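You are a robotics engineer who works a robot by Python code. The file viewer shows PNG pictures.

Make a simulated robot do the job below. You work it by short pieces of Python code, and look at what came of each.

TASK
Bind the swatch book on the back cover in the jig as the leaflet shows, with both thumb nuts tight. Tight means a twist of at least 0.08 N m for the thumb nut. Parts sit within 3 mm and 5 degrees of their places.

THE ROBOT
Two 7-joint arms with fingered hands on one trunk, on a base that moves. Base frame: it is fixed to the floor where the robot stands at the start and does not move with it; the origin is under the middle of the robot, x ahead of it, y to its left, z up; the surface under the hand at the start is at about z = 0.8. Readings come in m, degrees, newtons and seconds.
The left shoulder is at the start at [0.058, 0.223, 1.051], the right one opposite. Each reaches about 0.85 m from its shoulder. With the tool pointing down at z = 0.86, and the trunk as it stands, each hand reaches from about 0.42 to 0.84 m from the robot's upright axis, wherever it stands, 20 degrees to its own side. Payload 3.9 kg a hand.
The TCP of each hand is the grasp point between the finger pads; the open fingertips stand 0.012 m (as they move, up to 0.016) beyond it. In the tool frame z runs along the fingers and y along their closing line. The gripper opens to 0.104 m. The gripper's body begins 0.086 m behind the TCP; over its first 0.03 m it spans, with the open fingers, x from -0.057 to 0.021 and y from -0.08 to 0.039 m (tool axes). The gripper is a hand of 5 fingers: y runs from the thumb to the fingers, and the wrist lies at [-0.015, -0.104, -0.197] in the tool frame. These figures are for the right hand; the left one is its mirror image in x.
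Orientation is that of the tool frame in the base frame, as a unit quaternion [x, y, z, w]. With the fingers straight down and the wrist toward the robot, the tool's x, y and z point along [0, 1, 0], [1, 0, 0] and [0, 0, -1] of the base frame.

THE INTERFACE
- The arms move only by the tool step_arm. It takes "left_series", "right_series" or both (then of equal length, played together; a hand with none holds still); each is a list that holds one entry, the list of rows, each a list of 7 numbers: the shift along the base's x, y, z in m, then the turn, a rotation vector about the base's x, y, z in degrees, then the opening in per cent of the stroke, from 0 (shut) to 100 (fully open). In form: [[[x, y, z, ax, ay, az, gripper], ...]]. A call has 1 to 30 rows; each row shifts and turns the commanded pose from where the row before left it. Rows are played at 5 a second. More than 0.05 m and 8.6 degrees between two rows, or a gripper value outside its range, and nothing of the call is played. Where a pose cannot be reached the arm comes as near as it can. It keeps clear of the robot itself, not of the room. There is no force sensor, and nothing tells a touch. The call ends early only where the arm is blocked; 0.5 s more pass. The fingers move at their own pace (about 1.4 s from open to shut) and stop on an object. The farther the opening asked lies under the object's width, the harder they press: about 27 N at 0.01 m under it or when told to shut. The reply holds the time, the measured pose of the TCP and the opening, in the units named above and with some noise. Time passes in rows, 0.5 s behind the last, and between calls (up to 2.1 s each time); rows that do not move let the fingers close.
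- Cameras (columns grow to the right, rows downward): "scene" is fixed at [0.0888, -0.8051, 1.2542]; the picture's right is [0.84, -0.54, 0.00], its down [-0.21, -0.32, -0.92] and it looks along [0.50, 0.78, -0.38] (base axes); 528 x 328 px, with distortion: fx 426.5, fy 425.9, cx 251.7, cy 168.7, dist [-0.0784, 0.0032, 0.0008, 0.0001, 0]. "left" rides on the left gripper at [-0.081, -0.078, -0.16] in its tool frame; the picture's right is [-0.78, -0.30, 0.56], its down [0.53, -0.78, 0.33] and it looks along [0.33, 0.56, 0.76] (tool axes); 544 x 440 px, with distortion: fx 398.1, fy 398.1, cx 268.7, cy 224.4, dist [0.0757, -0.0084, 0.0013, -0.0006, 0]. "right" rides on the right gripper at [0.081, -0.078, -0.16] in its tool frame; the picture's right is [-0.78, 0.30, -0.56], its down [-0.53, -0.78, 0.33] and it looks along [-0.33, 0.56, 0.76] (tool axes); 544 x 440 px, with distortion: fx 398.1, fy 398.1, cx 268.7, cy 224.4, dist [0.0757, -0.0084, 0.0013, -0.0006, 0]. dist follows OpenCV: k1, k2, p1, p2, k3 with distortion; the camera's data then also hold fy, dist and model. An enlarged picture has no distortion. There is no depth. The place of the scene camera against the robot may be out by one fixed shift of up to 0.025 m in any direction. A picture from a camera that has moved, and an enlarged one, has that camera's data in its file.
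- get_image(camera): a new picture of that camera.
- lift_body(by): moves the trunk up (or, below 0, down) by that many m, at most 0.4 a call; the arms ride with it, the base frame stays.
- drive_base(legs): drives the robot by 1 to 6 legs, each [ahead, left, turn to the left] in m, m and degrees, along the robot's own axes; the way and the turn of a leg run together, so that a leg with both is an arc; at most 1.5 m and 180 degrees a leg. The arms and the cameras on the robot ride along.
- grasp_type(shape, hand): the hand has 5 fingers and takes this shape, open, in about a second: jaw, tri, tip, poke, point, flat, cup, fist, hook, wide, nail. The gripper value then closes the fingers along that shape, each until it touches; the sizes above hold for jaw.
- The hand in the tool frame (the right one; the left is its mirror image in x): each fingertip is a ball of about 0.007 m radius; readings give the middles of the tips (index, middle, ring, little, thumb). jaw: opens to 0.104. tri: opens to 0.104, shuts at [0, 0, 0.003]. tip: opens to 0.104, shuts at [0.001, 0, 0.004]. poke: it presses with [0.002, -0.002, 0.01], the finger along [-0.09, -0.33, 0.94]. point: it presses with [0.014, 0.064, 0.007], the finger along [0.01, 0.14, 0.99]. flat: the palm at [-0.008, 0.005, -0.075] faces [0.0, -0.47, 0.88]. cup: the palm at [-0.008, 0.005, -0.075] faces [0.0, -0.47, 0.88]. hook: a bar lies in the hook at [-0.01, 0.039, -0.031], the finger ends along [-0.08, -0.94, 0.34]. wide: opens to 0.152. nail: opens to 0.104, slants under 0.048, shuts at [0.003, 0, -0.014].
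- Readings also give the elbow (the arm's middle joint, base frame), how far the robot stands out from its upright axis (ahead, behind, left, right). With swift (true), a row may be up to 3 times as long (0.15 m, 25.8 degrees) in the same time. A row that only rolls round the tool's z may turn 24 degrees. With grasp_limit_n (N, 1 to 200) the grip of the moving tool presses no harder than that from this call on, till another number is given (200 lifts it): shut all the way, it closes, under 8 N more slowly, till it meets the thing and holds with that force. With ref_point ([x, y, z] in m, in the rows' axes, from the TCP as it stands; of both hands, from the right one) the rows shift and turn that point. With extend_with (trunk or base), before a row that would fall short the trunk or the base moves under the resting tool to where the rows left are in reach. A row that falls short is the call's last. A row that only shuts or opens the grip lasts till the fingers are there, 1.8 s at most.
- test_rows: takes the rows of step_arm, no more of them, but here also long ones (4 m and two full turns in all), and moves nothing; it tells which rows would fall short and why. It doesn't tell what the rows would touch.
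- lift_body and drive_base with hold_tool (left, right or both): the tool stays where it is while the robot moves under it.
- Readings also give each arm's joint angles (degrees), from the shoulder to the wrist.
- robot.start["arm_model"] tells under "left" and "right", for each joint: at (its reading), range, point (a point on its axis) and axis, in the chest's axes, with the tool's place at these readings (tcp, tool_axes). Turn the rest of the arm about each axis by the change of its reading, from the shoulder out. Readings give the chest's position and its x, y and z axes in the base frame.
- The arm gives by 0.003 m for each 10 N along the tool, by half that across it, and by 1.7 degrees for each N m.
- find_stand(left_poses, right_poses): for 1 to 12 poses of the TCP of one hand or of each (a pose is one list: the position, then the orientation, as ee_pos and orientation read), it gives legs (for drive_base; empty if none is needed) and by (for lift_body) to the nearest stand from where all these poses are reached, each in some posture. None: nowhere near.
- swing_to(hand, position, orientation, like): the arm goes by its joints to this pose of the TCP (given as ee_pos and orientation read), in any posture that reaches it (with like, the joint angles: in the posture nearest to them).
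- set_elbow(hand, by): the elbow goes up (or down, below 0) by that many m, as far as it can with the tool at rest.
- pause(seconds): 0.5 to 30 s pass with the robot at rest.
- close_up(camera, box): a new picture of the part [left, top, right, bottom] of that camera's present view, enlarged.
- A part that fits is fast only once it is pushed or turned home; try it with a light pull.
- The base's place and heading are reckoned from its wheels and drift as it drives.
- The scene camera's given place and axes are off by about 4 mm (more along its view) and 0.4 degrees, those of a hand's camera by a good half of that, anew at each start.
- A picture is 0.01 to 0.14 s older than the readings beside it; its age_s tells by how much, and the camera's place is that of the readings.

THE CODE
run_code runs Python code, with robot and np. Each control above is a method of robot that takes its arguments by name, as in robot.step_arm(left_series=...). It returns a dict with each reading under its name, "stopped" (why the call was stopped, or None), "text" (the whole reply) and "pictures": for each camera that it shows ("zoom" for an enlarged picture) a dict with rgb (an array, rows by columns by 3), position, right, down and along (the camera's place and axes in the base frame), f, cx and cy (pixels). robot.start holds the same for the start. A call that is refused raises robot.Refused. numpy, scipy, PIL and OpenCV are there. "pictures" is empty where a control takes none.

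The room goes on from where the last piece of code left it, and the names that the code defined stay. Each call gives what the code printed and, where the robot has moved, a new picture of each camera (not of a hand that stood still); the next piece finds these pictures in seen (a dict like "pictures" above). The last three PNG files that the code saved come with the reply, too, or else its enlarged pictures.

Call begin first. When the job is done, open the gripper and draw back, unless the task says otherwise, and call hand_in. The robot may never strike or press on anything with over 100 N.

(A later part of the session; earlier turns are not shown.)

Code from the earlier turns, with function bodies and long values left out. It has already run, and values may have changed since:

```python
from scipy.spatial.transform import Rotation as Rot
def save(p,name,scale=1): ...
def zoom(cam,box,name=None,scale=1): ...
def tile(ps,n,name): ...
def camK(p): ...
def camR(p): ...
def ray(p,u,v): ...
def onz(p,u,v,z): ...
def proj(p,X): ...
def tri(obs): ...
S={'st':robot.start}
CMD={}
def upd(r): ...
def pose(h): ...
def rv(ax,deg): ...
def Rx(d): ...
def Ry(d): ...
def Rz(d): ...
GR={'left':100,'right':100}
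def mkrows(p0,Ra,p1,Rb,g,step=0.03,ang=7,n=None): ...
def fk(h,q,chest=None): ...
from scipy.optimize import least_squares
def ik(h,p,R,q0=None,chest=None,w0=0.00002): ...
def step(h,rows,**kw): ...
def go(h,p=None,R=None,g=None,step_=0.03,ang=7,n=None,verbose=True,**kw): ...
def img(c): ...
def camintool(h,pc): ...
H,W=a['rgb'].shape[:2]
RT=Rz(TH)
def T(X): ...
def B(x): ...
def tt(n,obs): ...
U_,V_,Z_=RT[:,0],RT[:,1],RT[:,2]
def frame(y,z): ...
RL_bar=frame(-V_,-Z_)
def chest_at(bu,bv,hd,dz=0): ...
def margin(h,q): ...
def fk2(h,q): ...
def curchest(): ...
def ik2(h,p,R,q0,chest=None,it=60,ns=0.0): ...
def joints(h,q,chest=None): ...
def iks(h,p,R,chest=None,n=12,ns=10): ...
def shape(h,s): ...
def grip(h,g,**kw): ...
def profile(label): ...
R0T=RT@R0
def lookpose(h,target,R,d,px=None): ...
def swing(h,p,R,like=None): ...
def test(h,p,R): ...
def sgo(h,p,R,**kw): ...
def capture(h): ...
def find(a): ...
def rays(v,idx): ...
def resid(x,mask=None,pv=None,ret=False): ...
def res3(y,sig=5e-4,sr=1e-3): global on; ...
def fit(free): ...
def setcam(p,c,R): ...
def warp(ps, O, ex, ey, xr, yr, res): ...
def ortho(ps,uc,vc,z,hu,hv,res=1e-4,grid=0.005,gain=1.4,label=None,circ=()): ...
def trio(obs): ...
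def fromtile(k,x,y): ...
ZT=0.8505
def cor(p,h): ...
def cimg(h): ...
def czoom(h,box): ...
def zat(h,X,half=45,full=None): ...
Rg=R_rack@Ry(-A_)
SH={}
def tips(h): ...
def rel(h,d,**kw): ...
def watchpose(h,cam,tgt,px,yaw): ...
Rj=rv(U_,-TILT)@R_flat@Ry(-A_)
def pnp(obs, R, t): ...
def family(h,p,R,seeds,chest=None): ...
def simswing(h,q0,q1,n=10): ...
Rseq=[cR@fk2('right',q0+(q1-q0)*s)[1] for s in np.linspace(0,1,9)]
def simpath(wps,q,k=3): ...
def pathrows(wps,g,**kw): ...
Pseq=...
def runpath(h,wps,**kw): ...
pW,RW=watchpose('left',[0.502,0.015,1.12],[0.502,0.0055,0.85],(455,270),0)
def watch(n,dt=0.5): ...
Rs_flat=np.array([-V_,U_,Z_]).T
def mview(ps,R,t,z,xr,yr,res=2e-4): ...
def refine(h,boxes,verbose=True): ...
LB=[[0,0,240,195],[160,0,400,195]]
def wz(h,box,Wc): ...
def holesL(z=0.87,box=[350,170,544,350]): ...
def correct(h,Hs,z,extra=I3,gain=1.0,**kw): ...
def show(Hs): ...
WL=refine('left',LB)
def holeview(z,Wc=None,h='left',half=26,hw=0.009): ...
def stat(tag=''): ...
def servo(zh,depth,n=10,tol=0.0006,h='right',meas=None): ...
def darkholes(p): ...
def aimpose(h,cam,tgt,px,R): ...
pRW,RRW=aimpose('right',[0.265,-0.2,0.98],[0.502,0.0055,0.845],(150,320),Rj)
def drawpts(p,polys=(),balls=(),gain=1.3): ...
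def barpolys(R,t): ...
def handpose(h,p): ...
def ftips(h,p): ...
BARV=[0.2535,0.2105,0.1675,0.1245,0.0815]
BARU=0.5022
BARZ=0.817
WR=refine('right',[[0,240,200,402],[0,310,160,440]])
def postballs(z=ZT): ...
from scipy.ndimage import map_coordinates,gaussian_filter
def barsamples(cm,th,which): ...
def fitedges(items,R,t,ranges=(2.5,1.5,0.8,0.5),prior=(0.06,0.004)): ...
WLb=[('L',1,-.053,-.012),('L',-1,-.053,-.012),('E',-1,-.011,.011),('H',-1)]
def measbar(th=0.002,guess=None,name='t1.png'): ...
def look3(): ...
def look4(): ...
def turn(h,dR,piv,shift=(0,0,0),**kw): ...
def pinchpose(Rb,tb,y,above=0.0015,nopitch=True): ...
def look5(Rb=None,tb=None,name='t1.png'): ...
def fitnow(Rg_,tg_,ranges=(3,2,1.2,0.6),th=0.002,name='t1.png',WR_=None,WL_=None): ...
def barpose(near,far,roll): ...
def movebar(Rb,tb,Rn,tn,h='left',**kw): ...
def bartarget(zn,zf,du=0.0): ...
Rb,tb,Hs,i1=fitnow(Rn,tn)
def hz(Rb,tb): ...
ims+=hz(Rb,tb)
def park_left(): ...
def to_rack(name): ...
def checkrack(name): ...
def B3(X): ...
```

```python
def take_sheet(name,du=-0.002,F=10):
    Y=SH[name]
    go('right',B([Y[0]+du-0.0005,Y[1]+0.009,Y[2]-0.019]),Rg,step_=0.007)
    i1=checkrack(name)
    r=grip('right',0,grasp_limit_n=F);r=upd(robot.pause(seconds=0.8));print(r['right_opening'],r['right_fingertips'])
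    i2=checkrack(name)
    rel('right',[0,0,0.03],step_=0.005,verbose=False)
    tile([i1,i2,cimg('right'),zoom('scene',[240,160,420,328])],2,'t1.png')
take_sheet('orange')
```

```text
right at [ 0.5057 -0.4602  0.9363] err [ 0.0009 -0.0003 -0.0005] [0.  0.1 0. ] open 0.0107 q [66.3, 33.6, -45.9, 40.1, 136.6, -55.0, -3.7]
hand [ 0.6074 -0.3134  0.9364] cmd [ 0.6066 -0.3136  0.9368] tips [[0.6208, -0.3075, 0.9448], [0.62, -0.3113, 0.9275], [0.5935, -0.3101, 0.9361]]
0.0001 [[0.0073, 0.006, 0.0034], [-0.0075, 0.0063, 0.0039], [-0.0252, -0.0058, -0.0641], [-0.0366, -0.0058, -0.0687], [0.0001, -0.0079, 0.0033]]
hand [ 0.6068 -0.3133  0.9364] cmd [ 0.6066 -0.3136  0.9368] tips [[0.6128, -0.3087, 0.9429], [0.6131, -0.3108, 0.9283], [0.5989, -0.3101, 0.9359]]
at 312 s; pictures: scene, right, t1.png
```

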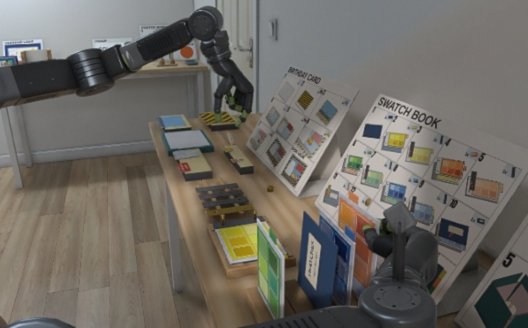

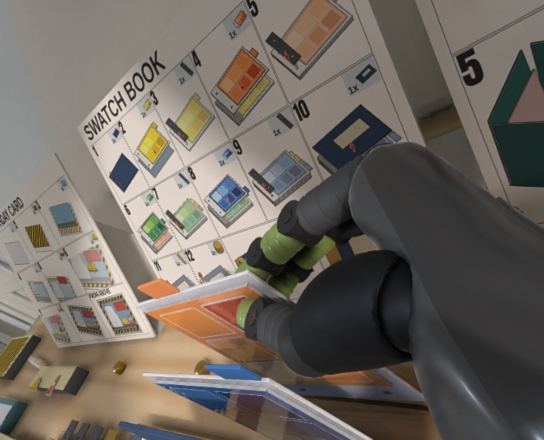

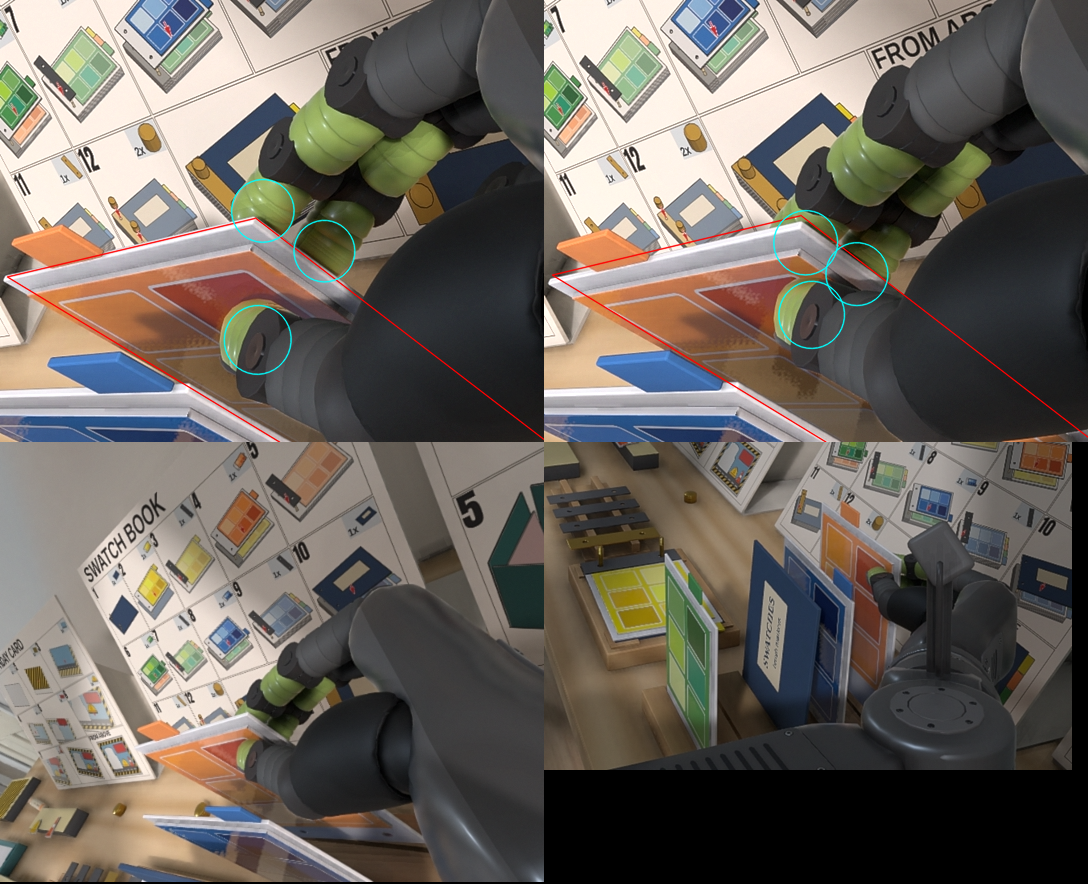

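```python
rel('right',[0,0,0.18],step_=0.012)
def to_watch():
    global WL
    sgo('left',pW,RW);upd(robot.pause(seconds=0.5));WL=refine('left',LB)
to_watch()
tile(holeview(ZT)+[wz('left',[330,120,544,400],WL)],3,'t1.png')
```

```text
right at [ 0.5069 -0.4583  1.1464] err [ 0.0021  0.0016 -0.0004] [ 0.2 -0.1  0. ] open 0.0001 q [86.6, 39.4, -53.1, 49.7, 129.7, -55.1, 22.7]
left at [ 0.5322 -0.0551  0.9402] err [-0.0009  0.0001  0.0009] [0.2 0.3 0. ] open 0.0338 q [87.1, 29.1, -64.5, 71.0, 66.3, -89.6, 37.3]
refine left 110 [-0.29  0.29  0.51] [ 0.04  -0.015  0.023] 0.25
at 318 s; pictures: scene, right, left, t1.png
```

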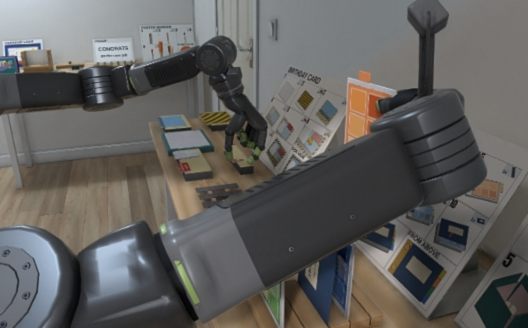

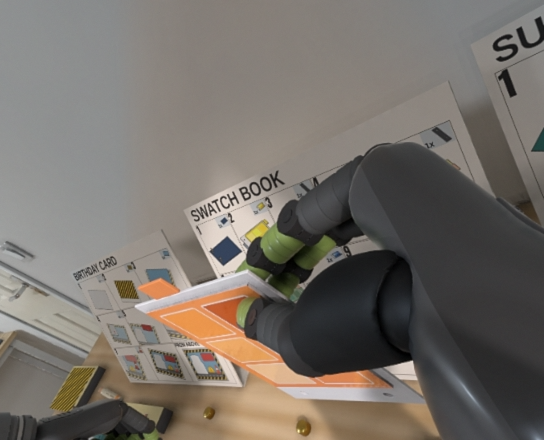

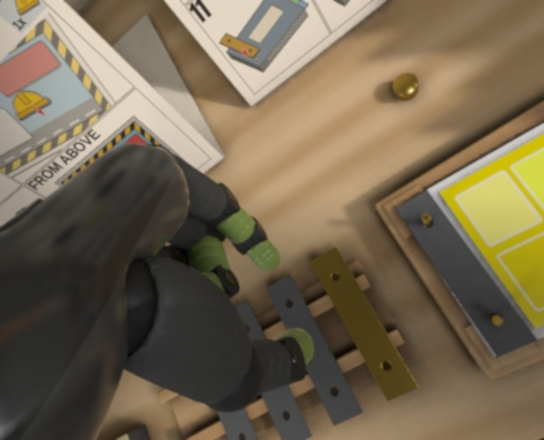

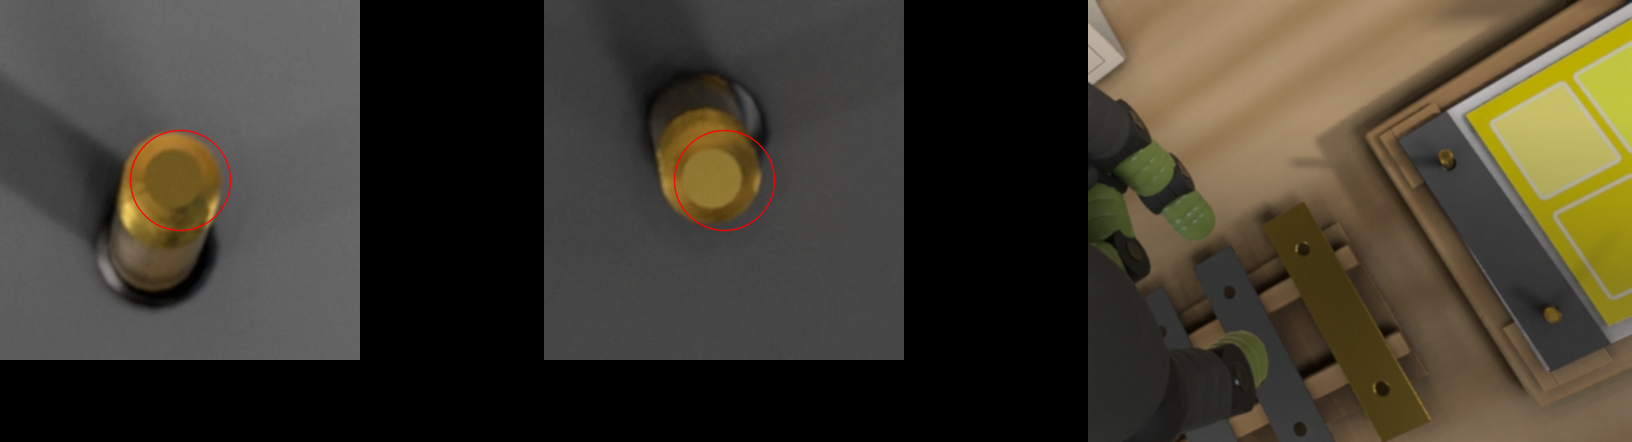

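```python
POST=np.array([[0.4671,0.0061],[0.5372,0.0059]])
def carry():
    sgo('left',pW+B([0,0.10,0.04]),RW)
    w=[CMD['right'],(B([0.51,-0.31,1.15]),Rg)]+list(zip(Pseq,Rseq))[1:]+[(B([0.456,-0.111,0.925]),Rj)]
    runpath('right',w,step=0.018,ang=6)
    to_watch()
carry()
Hs,p=holesL(0.9);show(Hs)
a=czoom('right',[120,250,330,420]);a2=czoom('right',[270,300,440,438])
tile([a,a2,p],3,'t1.png')
```

```text
left at [0.5598 0.0414 0.9795] err [0.0008 0.     0.0002] [0.2 0.3 0. ] open 0.0338 q [90.8, 37.9, -62.3, 67.0, 70.9, -91.7, 25.3]
[ 0.4566 -0.1096  0.9245] [ 0.001   0.0012 -0.0005] [102.6, 17.4, -112.0, 114.5, 35.3, -80.7, -84.8]
left at [ 0.5335 -0.0539  0.9391] err [ 0.0004  0.0013 -0.0002] [ 0.3  0.2 -0.1] open 0.0338 q [87.8, 29.2, -65.5, 70.7, 67.0, -89.3, 37.3]
refine left 106 [-0.15  0.94  0.95] [ 0.002 -0.029 -0.044] 0.24
err mm [[-2.03, -1.6], [-2.13, -1.29]] z [0.8945 0.8945]
at 335 s; pictures: scene, right, t1.png
```

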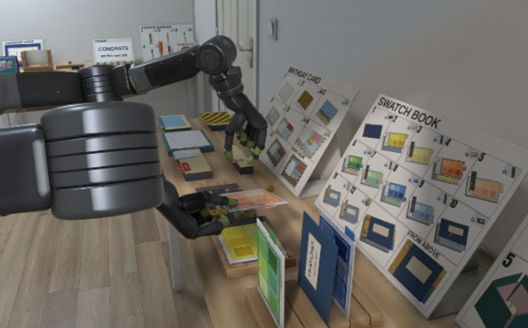

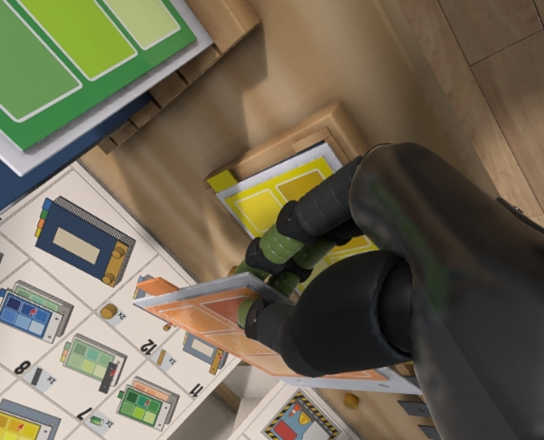

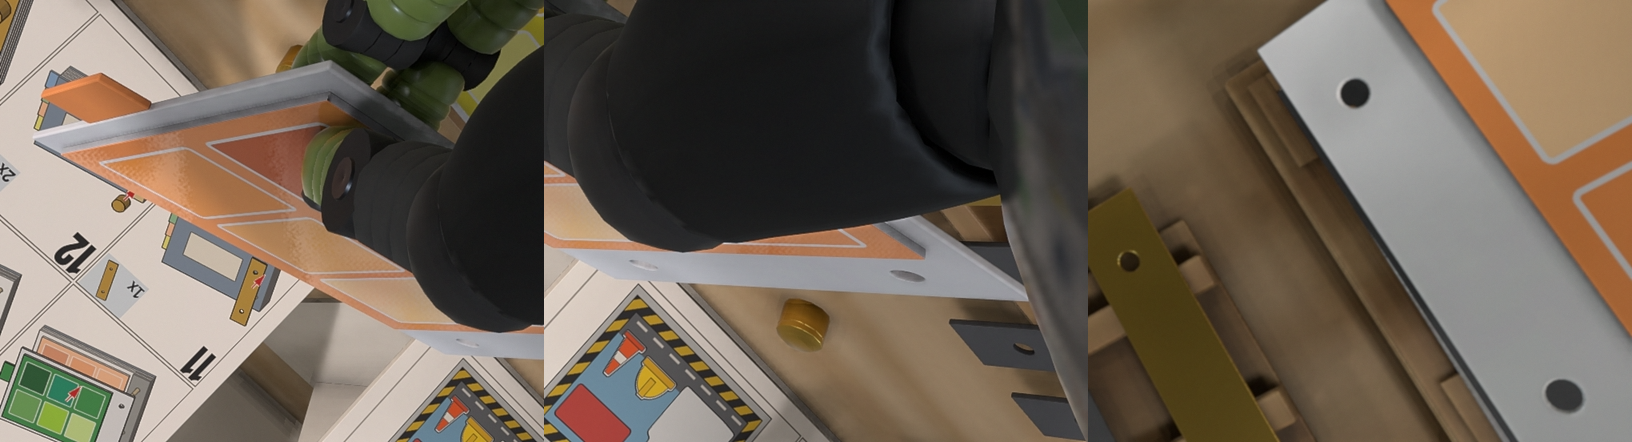

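```python
def sheetfit(pts):
    hs=darkholes(p)
    obs=[(a,(.138,.055,0),pts[0]),(a,(.138,-.055,0),pts[1]),(a2,(0,.035,0),pts[2]),(a2,(0,-.035,0),pts[3]),(p,(0,.035,-.001),hs[0][:2]),(p,(0,-.035,-.001),hs[1][:2])]
    Rs,ts,e=pnp(obs,rv(U_,-11)@Rs_flat,B(Hs.mean(0)));Rt=T(Rs.T)
    print('tilt',np.degrees(np.arcsin(Rt[0,2])).round(1),'pitch',-np.degrees(np.arcsin(Rt[1,2])).round(1),'holes',T(ts+Rs@[0,-.035,-.001]),T(ts+Rs@[0,.035,-.001]),e)
    return np.degrees(np.arcsin(Rt[0,2])),-np.degrees(np.arcsin(Rt[1,2]))
tl,pt=sheetfit([(33,139),(329,67),(644-W,264),(907-W,276)])
```

```text
tilt 14.3 pitch 0.0 holes [0.4653 0.0042 0.8944] [0.5353 0.0045 0.8944] [-0.3 -0.8  0.1  0.5  1.2  1.1  1.8 -0.  -0.4 -1.   0.8 -2. ]
at 335 s; pictures: none, as the robot has not moved
```

```python
def thread_sheet(tl,pt,depth=0.010):
    global WL
    Hs,p=holesL(0.89);correct('right',Hs,0.864,extra=rv(V_,-pt)@rv(U_,tl-12),step_=0.006);upd(robot.pause(seconds=0.5))
    WL=refine('left',LB)
    ok=servo(0.855,depth,tol=0.0007);print(ok)
    upd(robot.pause(seconds=0.5));stat()
    tile(holeview(ZT)+[czoom('right',[270,300,440,438]),zoom('scene',[170,170,310,270])],2,'t1.png');print(T(CMD['right'][0]))
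thread_sheet(tl,pt)
```

```text
refine left 96 [ 0.26 -0.44  0.46] [-0.001 -0.015 -0.075] 0.25
err mm [[2.4, -0.93], [2.29, -2.22]] z [0.8622 0.8622]
err mm [[0.12, 1.17], [0.02, 0.96]] z [0.8552 0.8552]
err mm [[0.53, -0.27], [0.43, -0.51]] z [0.8549 0.8549]
True
 340.2 [[0.44, 0.04], [0.34, 0.08]] 0.847 ft [[9.5, 5.9, 4.1], [-8.6, 7.1, 3.8], [0.1, -7.9, 3.3]] rot [-0.2  0.  -0.2]
[ 0.4585 -0.1112  0.8725]
at 340 s; pictures: scene, right, t1.png
```

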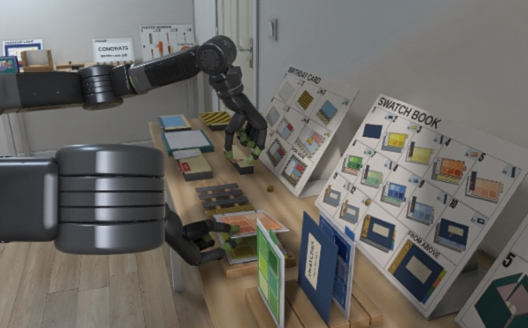

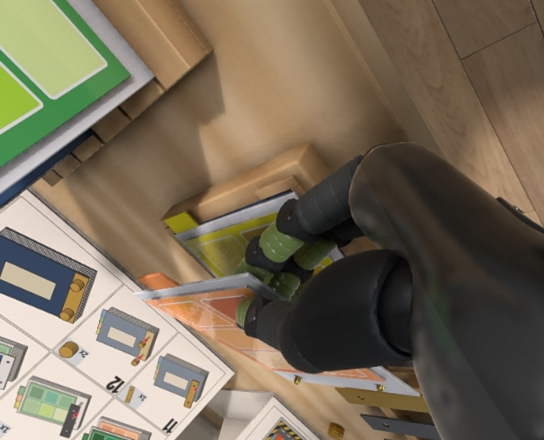

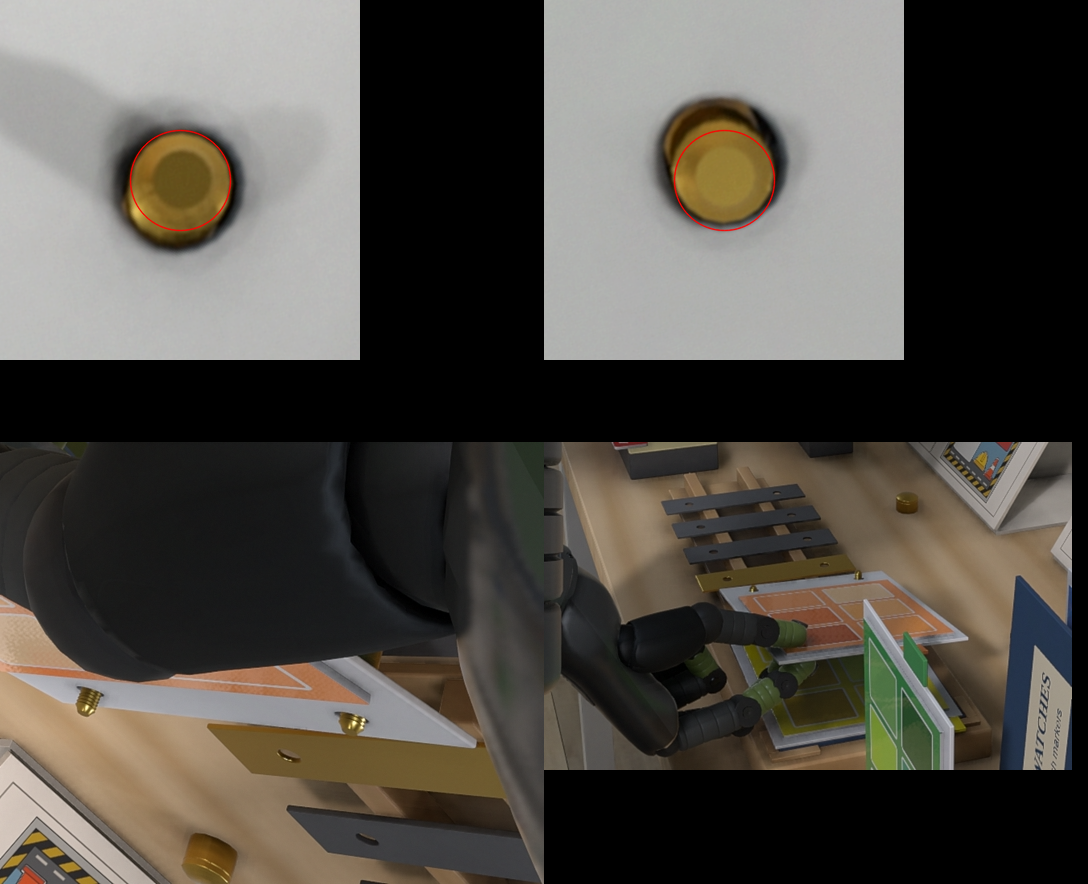

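```python
def seat_sheet(zh_now,zh,dtilt):
    turn('right',rv(U_,-dtilt),[0.502,0.006,zh_now],[0,0,zh-zh_now],step_=0.002,ang=0.6);upd(robot.pause(seconds=0.5))
    print(T(CMD['right'][0]))
    return holeview(ZT)+[czoom('right',[270,300,440,438]),zoom('scene',[170,170,310,270])]
ims=seat_sheet(0.846,0.8335,3.5)
tile(ims,2,'t1.png')
def holddown(ztop):
    go('left',B([0.502,0.02,0.90]),RW,g=2,verbose=False)
    go('left',B([0.502,0.008,0.87]),RW,verbose=False)
    go('left',B([0.502,0.008,ztop+0.0125]),RW,step_=0.005);upd(robot.pause(seconds=0.5));print(tips('left')[[0,4]])
    return [czoom('right',[270,300,440,438]),zoom('scene',[190,180,290,250]),czoom('left',[200,190,400,352])]
tile(holddown(0.8345),3,'t2.png')
```

```text
right at [ 0.4154 -0.2233  0.8666] err [ 0.0008  0.001  -0.0005] [-0.3  0.2 -0.1] open 0.0001 q [96.4, 15.7, -116.5, 110.2, 28.0, -78.3, -83.2]
[ 0.4585 -0.1094  0.8671]
left at [ 0.4873 -0.1211  0.8477] err [0.0003 0.0011 0.0007] [ 0.1  0.1 -0. ] open 0.0013 q [79.0, 24.0, -70.2, 76.6, 59.8, -82.9, 49.2]
[[0.5075 0.0074 0.8415]
 [0.4927 0.0086 0.8476]]
at 347 s; pictures: scene, right, left, t1.png, t2.png
```

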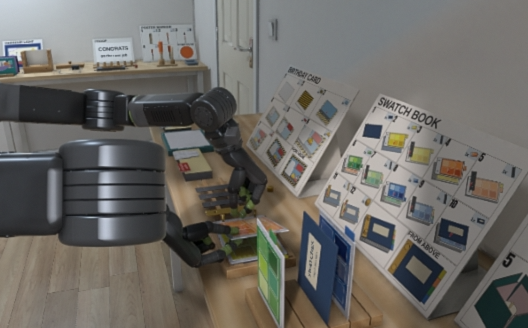

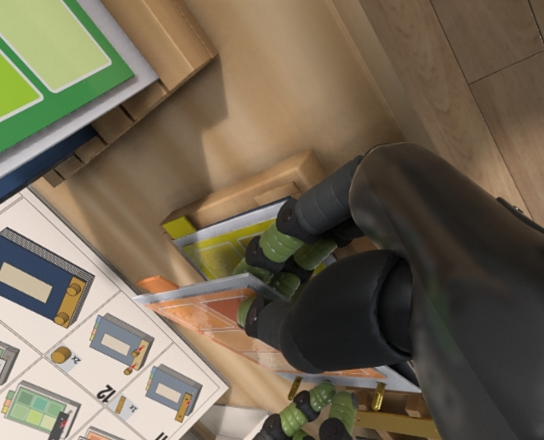

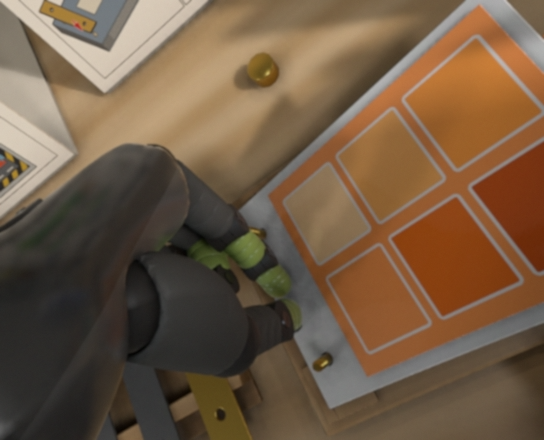

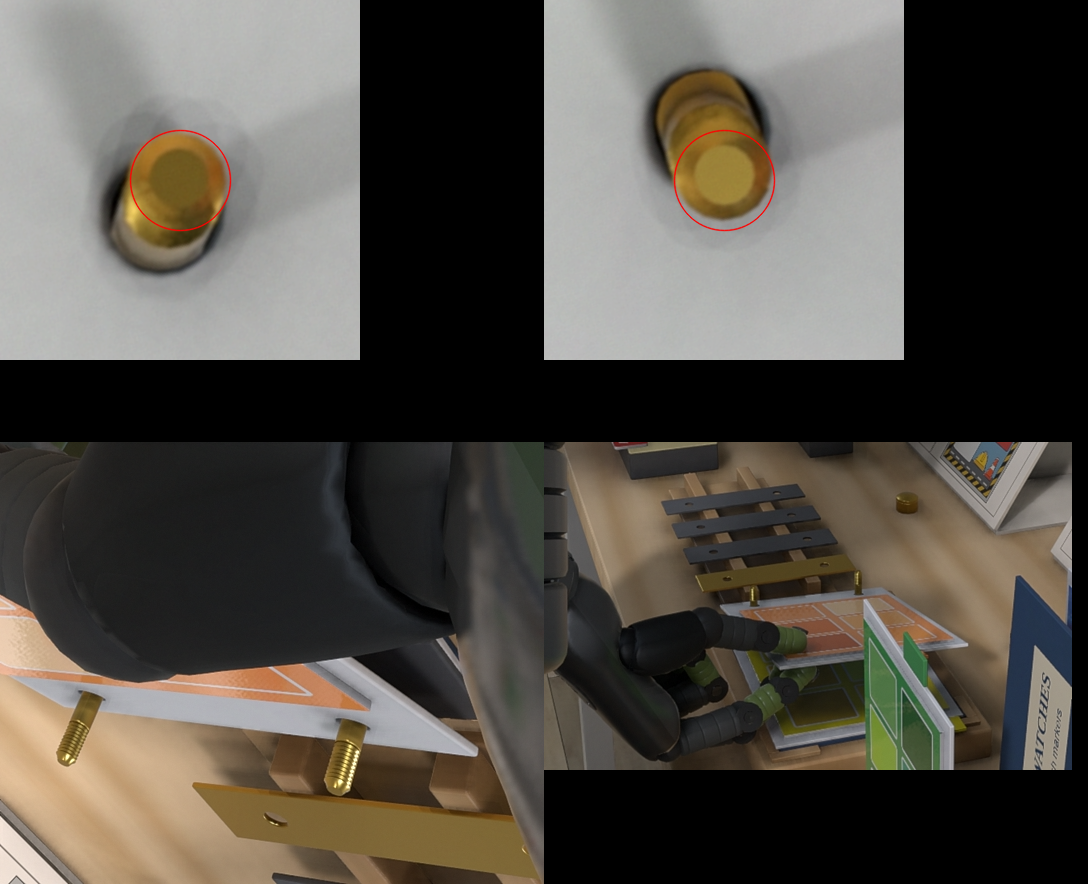

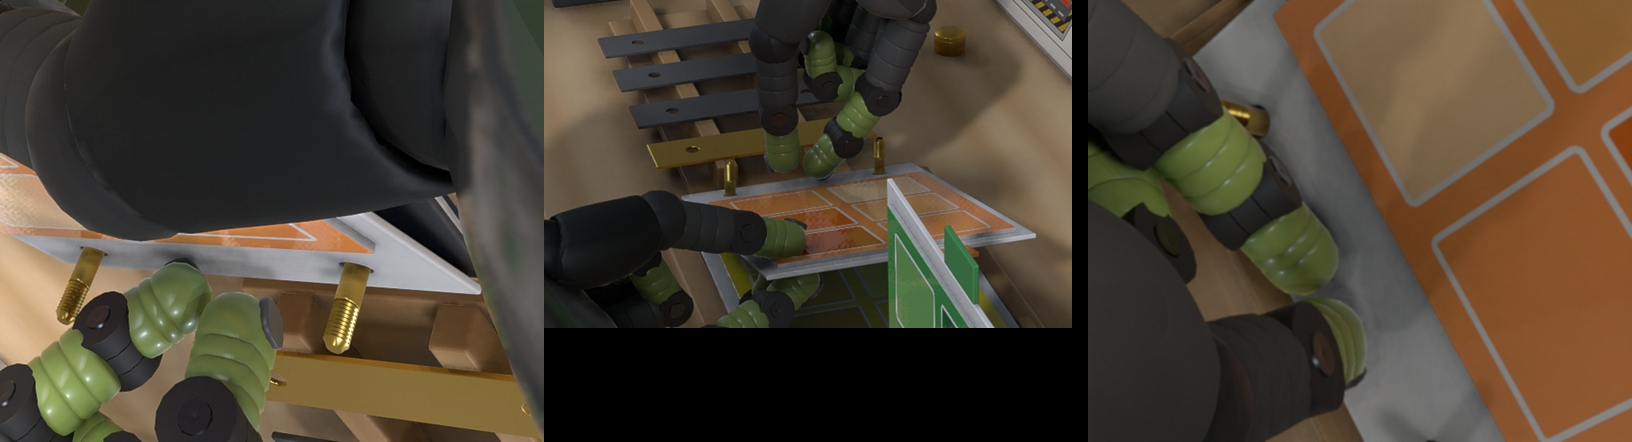

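```python
def release_sheet():
    rel('right',[0,0,0.001],g=8,verbose=False)
    ims=[zoom('scene',[170,170,310,270])]
    rel('right',[-0.012,0,-0.002],step_=0.006,verbose=False);ims.append(zoom('scene',[170,170,310,270]))
    rel('right',[-0.024,0,0.0],step_=0.008,verbose=False);ims.append(zoom('scene',[170,170,310,270]))
    rel('left',[0,0,0.03],step_=0.01,verbose=False);ims.append(zoom('scene',[170,170,310,270]))
    tile(ims,2,'t1.png')
release_sheet()
```

```text
at 352 s; pictures: scene, right, left, t1.png
```

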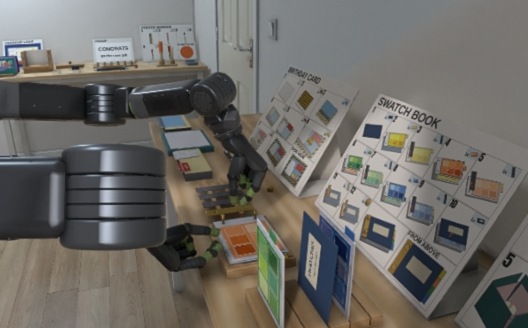

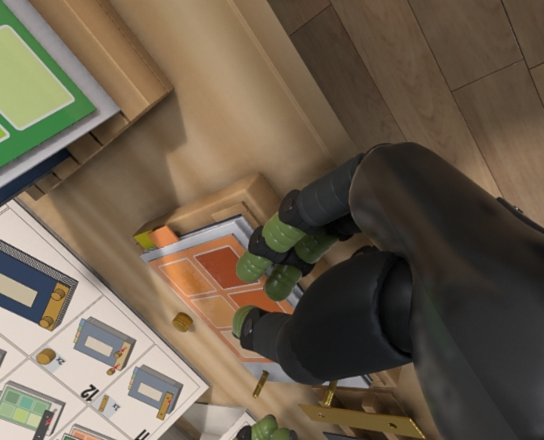

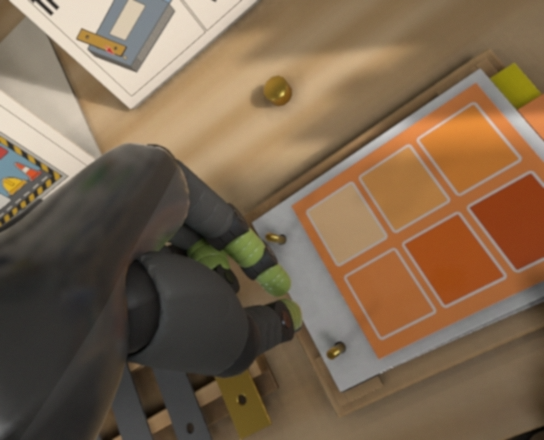

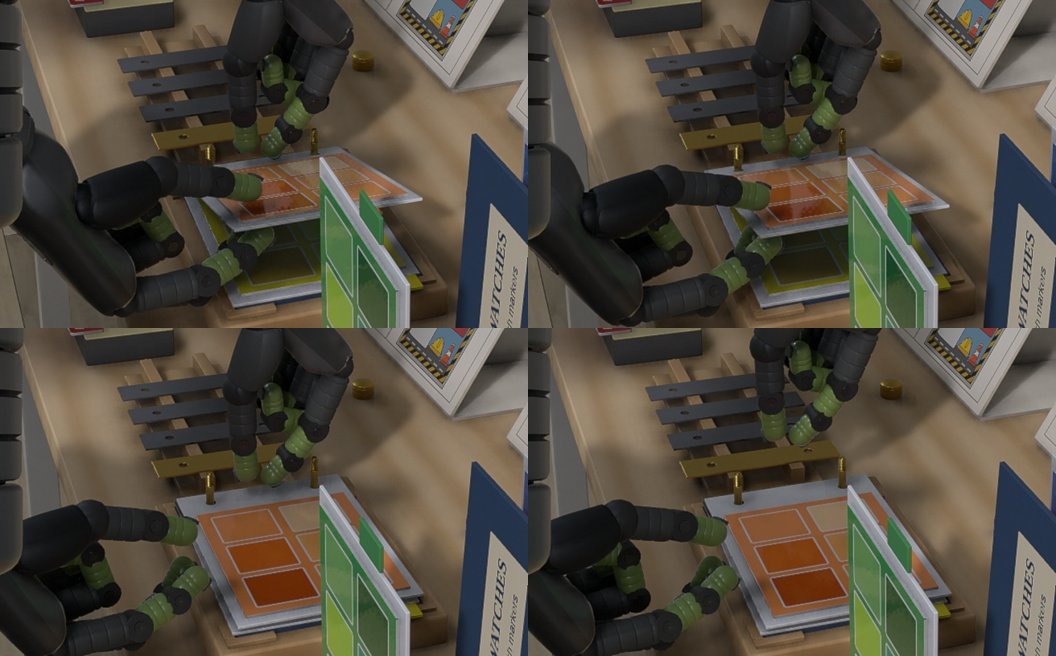

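```python
def prep_bar():
    global WR
    rel('right',[-0.03,0,0.01],verbose=False);sgo('right',pRW,RRW)
    p,R=CMD['left'];go('left',p+[0,0,0.03],R,g=30,verbose=False);to_watch()
    z=czoom('right',[80,290,170,363]);WR=(np.array(z['position']),camR(z))
    c=wz('right',[80,290,170,363],WR);b=wz('right',[140,290,230,363],WR)
    tile(holeview(ZT)+[drawpts(x,[],postballs(),gain=1.5) for x in(c,b)],2,'t1.png');return c,b
c,b=prep_bar()
```

```text
right at [ 0.3313 -0.1526  0.8763] err [0.001  0.0016 0.    ] [-0.1  0.   0.1] open 0.0068 q [98.2, 18.8, -115.1, 127.3, 28.1, -72.5, -84.3]
left at [ 0.5337 -0.0559  0.9382] err [ 0.0006 -0.0007 -0.0011] [-0.   0.3 -0. ] open 0.029 q [88.0, 29.0, -65.9, 70.3, 67.2, -88.9, 37.3]
refine left 113 [-0.04  0.22 -0.15] [-0.034  0.014 -0.008] 0.26
at 356 s; pictures: scene, right, left, t1.png
```

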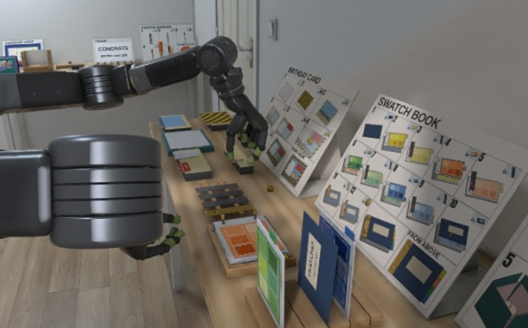

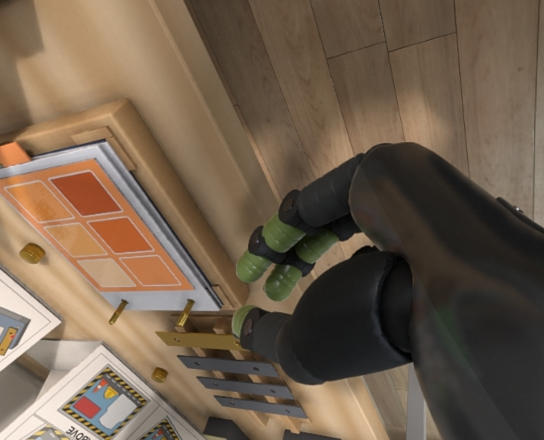

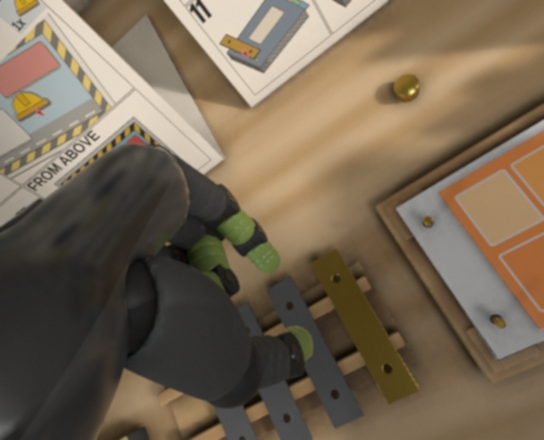

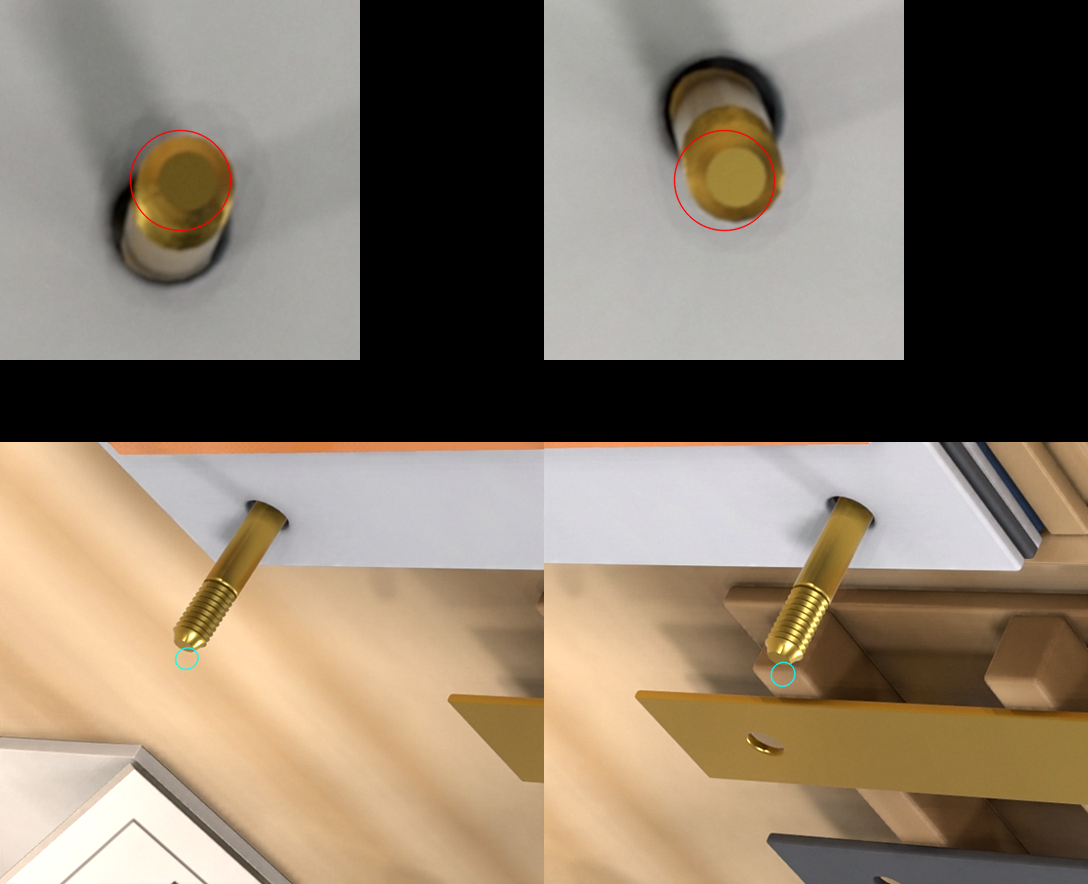

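```python
POST=np.array([[0.4672,0.0055],[0.5372,0.0055]])
def fixWR(far,near):
    global WR
    c0,R0_=WR
    def f(x):
        Wc=(c0+x[:3],Rot.from_rotvec(x[3:]).as_matrix()@R0_)
        return np.r_[proj(setcam(c,*Wc),B([*POST[1],ZT]))[0]-far,proj(setcam(b,*Wc),B([*POST[0],ZT]))[0]-near,x[:3]/1e-3,x[3:]/2e-3]
    s=least_squares(f,np.zeros(6),x_scale=1e-3);print(s.x.round(4),s.fun[:4].round(1));WR=(c0+s.x[:3],Rot.from_rotvec(s.x[3:]).as_matrix()@R0_)
fixWR((187,646-H),(780-W,658-H))
def over_bar(k):
    sgo('left',B([0.51,0.15,0.95]),Rz(-45)@R0T)
    sgo('left',B([BARU,BARV[k],0.90]),RL_bar)
    go('left',B([BARU,BARV[k]+0.0005,0.838]),RL_bar,g=27,step_=0.015);upd(robot.pause(seconds=0.5))
    return barcheck(k)
def barcheck(k):
    # fit the resting bar in the left picture; the offset is the error of the hand's pose
    l=czoom('left',[200,190,420,368]);t0=B([BARU,BARV[k],BARZ])
    R,t,e=fitedges([(l,lambda c:barsamples(c,0.002,WLb))],Rs_flat,t0,prior=(0.004,0.0012))
    hp,hR=handpose('left',l);ft=ftips('left',l)[[0,4]]
    print('fit',e,'bar seen off by',(T(t-t0)*1e3).round(1),'hand rel bar',(T(hp-t)*1e3).round(1),'cmd rel bar',(T(CMD['left'][0]-t0)*1e3).round(1),'tips',(T(ft-t)*1e3).round(1).tolist())
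    return drawpts(l,barpolys(R,t),[(x,0.007) for x in ft]),hp-t
im,d=over_bar(1);save(im,'t1.png')
```

```text
[-0.0003  0.0005  0.0011  0.0011 -0.0004 -0.0005] [-0.4 -0.6  0.4  0.6]
left at [0.532  0.0126 0.9498] err [ 0.0006 -0.0003 -0.0002] [-0.2  0.2 -0.2] open 0.029 q [79.0, 45.4, -55.1, 80.9, 84.0, -74.5, -15.6]
left at [0.5398 0.0745 0.9012] err [0.0002 0.0012 0.0012] [-0.  -0.1  0.2] open 0.029 q [80.7, 37.4, -54.0, 48.4, 100.0, -96.0, -79.6]
left at [0.5414 0.0721 0.8382] err [ 0.0017 -0.0017  0.0002] [-0.1  0.   0.1] open 0.0287 q [75.1, 35.8, -53.6, 45.1, 98.4, -91.6, -84.9]
fit (66, 0.057) bar seen off by [ 0.  -5.1 -8. ] hand rel bar [ 0.8  5.9 29.2] cmd rel bar [-0.   0.5 21. ] tips [[1.0, -14.7, 25.6], [0.8, 28.4, 26.1]]
at 362 s; pictures: scene, left, t1.png
```

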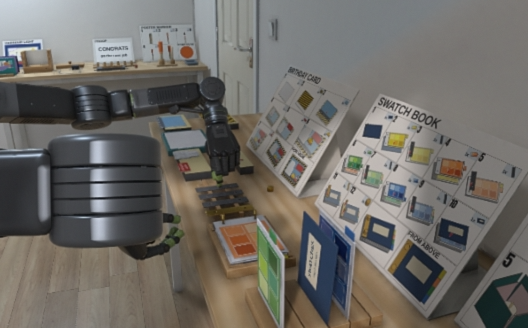

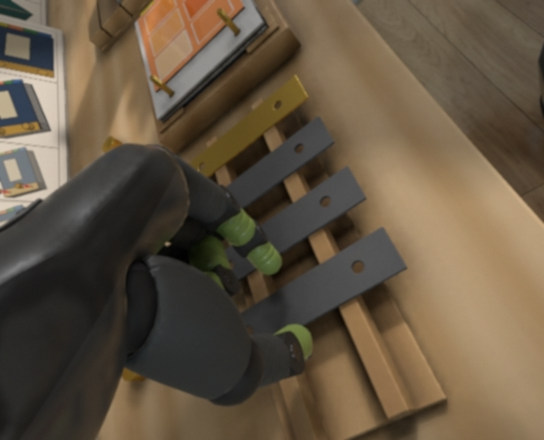

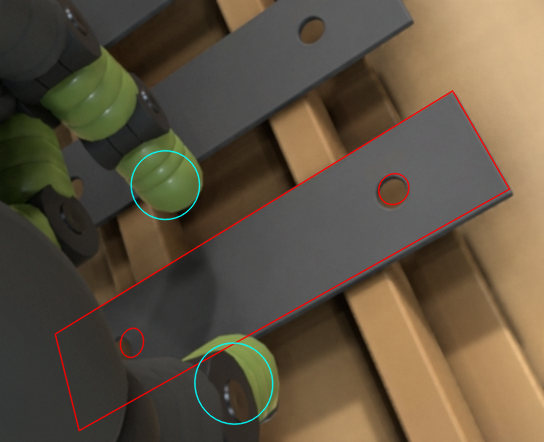

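```python
def fitedges(items,R,t,ranges=(2.5,1.5,0.8,0.5),prior=(0.06,0.004),extra=None):
    R0_,t0_=R.copy(),t.copy()
    for rng_ in ranges:
        obs=[]
        for p,fn in items:
            if '_s' not in p: p['_s']=[gaussian_filter(p['rgb'][...,c].astype(float),1.0) for c in range(3)]
            sm=fn(R.T@(p['position']-t));M=np.array([s[0] for s in sm]);D=np.array([s[1] for s in sm])
            X=M@R.T+t;uv=proj(p,X);tg=proj(p,X+1e-4*D@R.T)-uv;tg/=np.linalg.norm(tg,axis=1)[:,None];nr=np.c_[-tg[:,1],tg[:,0]]
            ppm=p['f']/np.linalg.norm(t-p['position'])*1e-3;r=rng_*ppm+1;ss=np.arange(-r,r+.01,0.25)
            pts=uv[:,None,:]+ss[None,:,None]*nr[:,None,:]
            prof=np.mean([[map_coordinates(c,[(pts+k*tg[:,None,:])[...,1],(pts+k*tg[:,None,:])[...,0]],order=1,mode='nearest') for c in p['_s']] for k in(-1.5,0,1.5)],0)
            g=np.linalg.norm(np.gradient(prof,0.25,axis=2),axis=0);gw=g*np.exp(-0.5*(ss/r)**2)
            gw[:,1:-1]*=(g[:,1:-1]>=g[:,2:])&(g[:,1:-1]>=g[:,:-2]);gw[:,0]=gw[:,-1]=0
            k=gw.argmax(1);hh,ww=p['rgb'].shape[:2]
            ok=(g[np.arange(len(k)),k]>3.0)&(gw.max(1)>0)&(uv[:,0]>3)&(uv[:,0]<ww-3)&(uv[:,1]>3)&(uv[:,1]<hh-3)
            obs.append((p,M[ok],(uv+ss[k][:,None]*nr)[ok],nr[ok],ppm))
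        def data(x):
            Rr=Rot.from_rotvec(x[:3]).as_matrix()@R0_;tt_=t0_+x[3:]
            return np.concatenate([((proj(p,M@Rr.T+tt_)-q)*nr).sum(1)/ppm for p,M,q,nr,ppm in obs if len(M)])
        cs=max(0.25,rng_*0.4)
        def f(x):
            d=data(x);d=np.sign(d)*cs*np.sqrt(np.log1p((d/cs)**2))/0.5
            return np.r_[d,x[:3]/prior[0],x[3:]/prior[1]]
        s=least_squares(f,np.r_[Rot.from_matrix(R@R0_.T).as_rotvec(),t-t0_],x_scale=[.02,.02,.02,.001,.001,.001])
        R=Rot.from_rotvec(s.x[:3]).as_matrix()@R0_;t=t0_+s.x[3:]
    d=data(s.x);return R,t,(len(d),round(float(np.median(np.abs(d))),3))
im,d=barcheck(1);save(im,'t1.png')
```

```text
fit (57, 0.072) bar seen off by [-1.  -1.5 -0.8] hand rel bar [ 1.8  2.4 22. ] cmd rel bar [-0.   0.5 21. ] tips [[2.0, -18.2, 18.4], [1.8, 24.9, 19.0]]
at 362 s; pictures: t1.png
```

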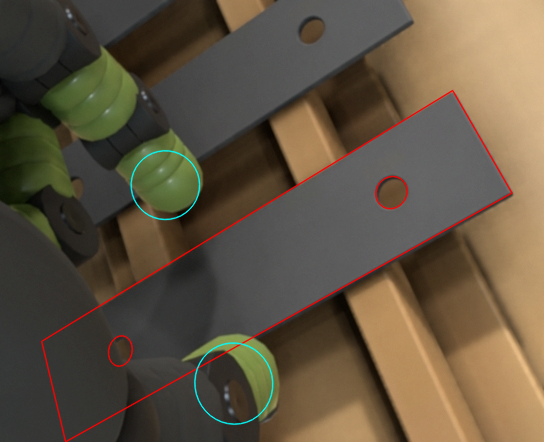

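```python
def pick_bar(k,d,zabove=0.0045,F=6,g=18):
    dd=T(d);p,R=CMD['left']
    go('left',p+B([-dd[0],0.0003-dd[1],-0.008]),R,verbose=False)
    p,R=CMD['left'];go('left',np.r_[p[:2],BARZ+zabove],R,step_=0.003,verbose=False);upd(robot.pause(seconds=0.5))
    i1,d=barcheck(k)
    dd=T(d)
    if abs(dd[0])>0.001 or abs(dd[1])>0.001: rel('left',[-dd[0]*0.7,-dd[1]*0.7,0],verbose=False)
    grip('left',g,grasp_limit_n=F);r=upd(robot.pause(seconds=1.0));print(r['left_opening'],r['left_fingertips'][0],r['left_fingertips'][4])
    i2,d=barcheck(k)
    rel('left',[0,0,0.015],step_=0.004,verbose=False);print(S['st']['left_opening'])
    tile([i1,i2,czoom('left',[200,190,420,368]),zoom('scene',[175,150,263,205])],2,'t1.png')
pick_bar(1,d*0.85)
```

```text
fit (58, 0.068) bar seen off by [-0.7 -1.3 -1. ] hand rel bar [0.  0.4 6. ] cmd rel bar [-1.5 -1.2  4.5] tips [[0.2, -20.2, 2.4], [0.0, 22.9, 2.9]]
0.021 [0.0008, 0.017, 0.0042] [0.0002, -0.0172, 0.0027]
fit (58, 0.092) bar seen off by [-0.7 -2.5 -0.7] hand rel bar [-0.   1.6  5.8] cmd rel bar [-1.5 -1.2  4.5] tips [[0.8, -15.4, 1.7], [0.2, 18.8, 3.1]]
0.0159
at 368 s; pictures: scene, left, t1.png
```

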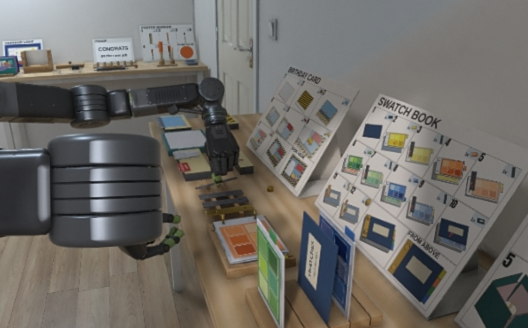

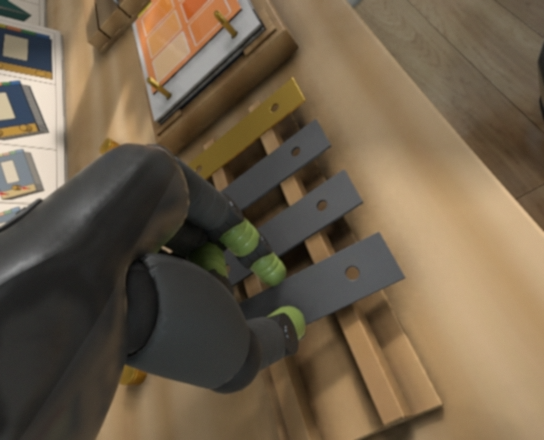

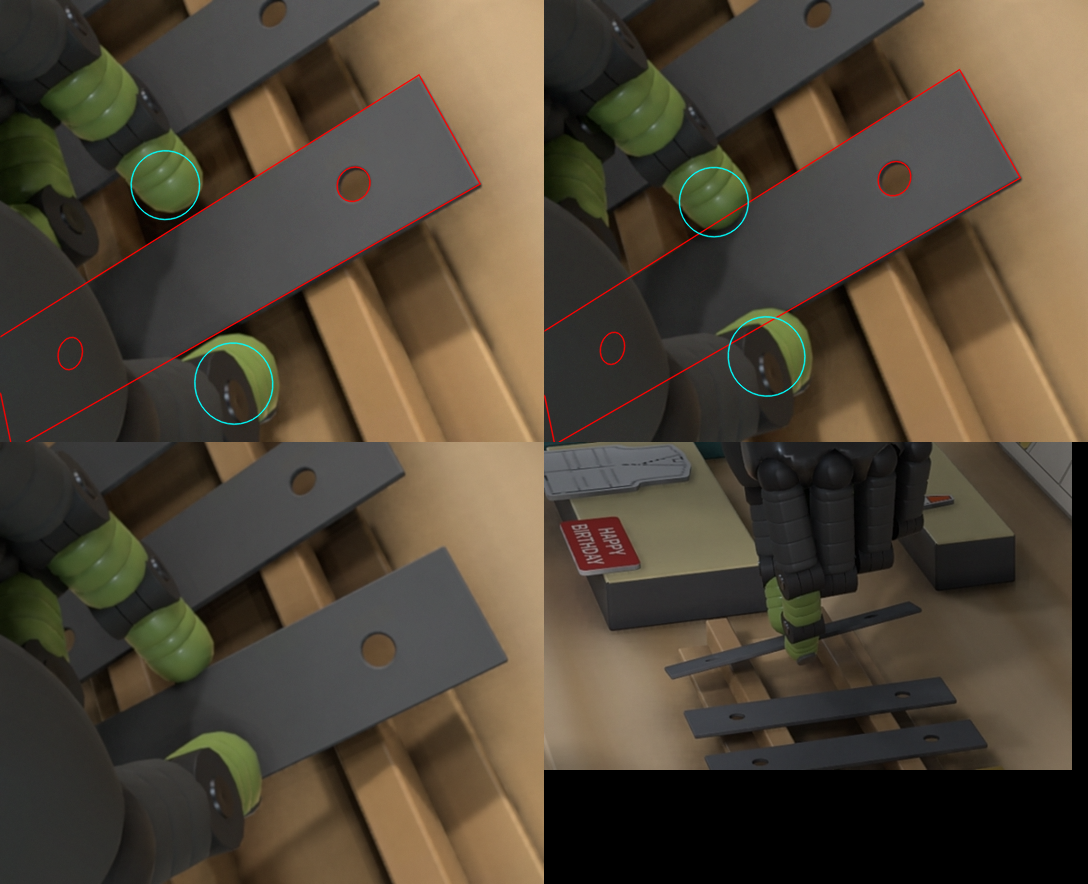

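```python
rel('left',[0,0,-0.009],step_=0.002,verbose=False)
i1=zoom('scene',[175,150,263,205]);i2=czoom('left',[200,190,420,368])
grip('left',27);upd(robot.pause(seconds=0.5))
rel('left',[0,0,0.008],step_=0.004,verbose=False)
i3=zoom('scene',[175,150,263,205]);i4=czoom('left',[200,190,440,385])
tile([i1,i2,i3,i4],2,'t1.png')
```

```text
at 371 s; pictures: scene, left, t1.png
```

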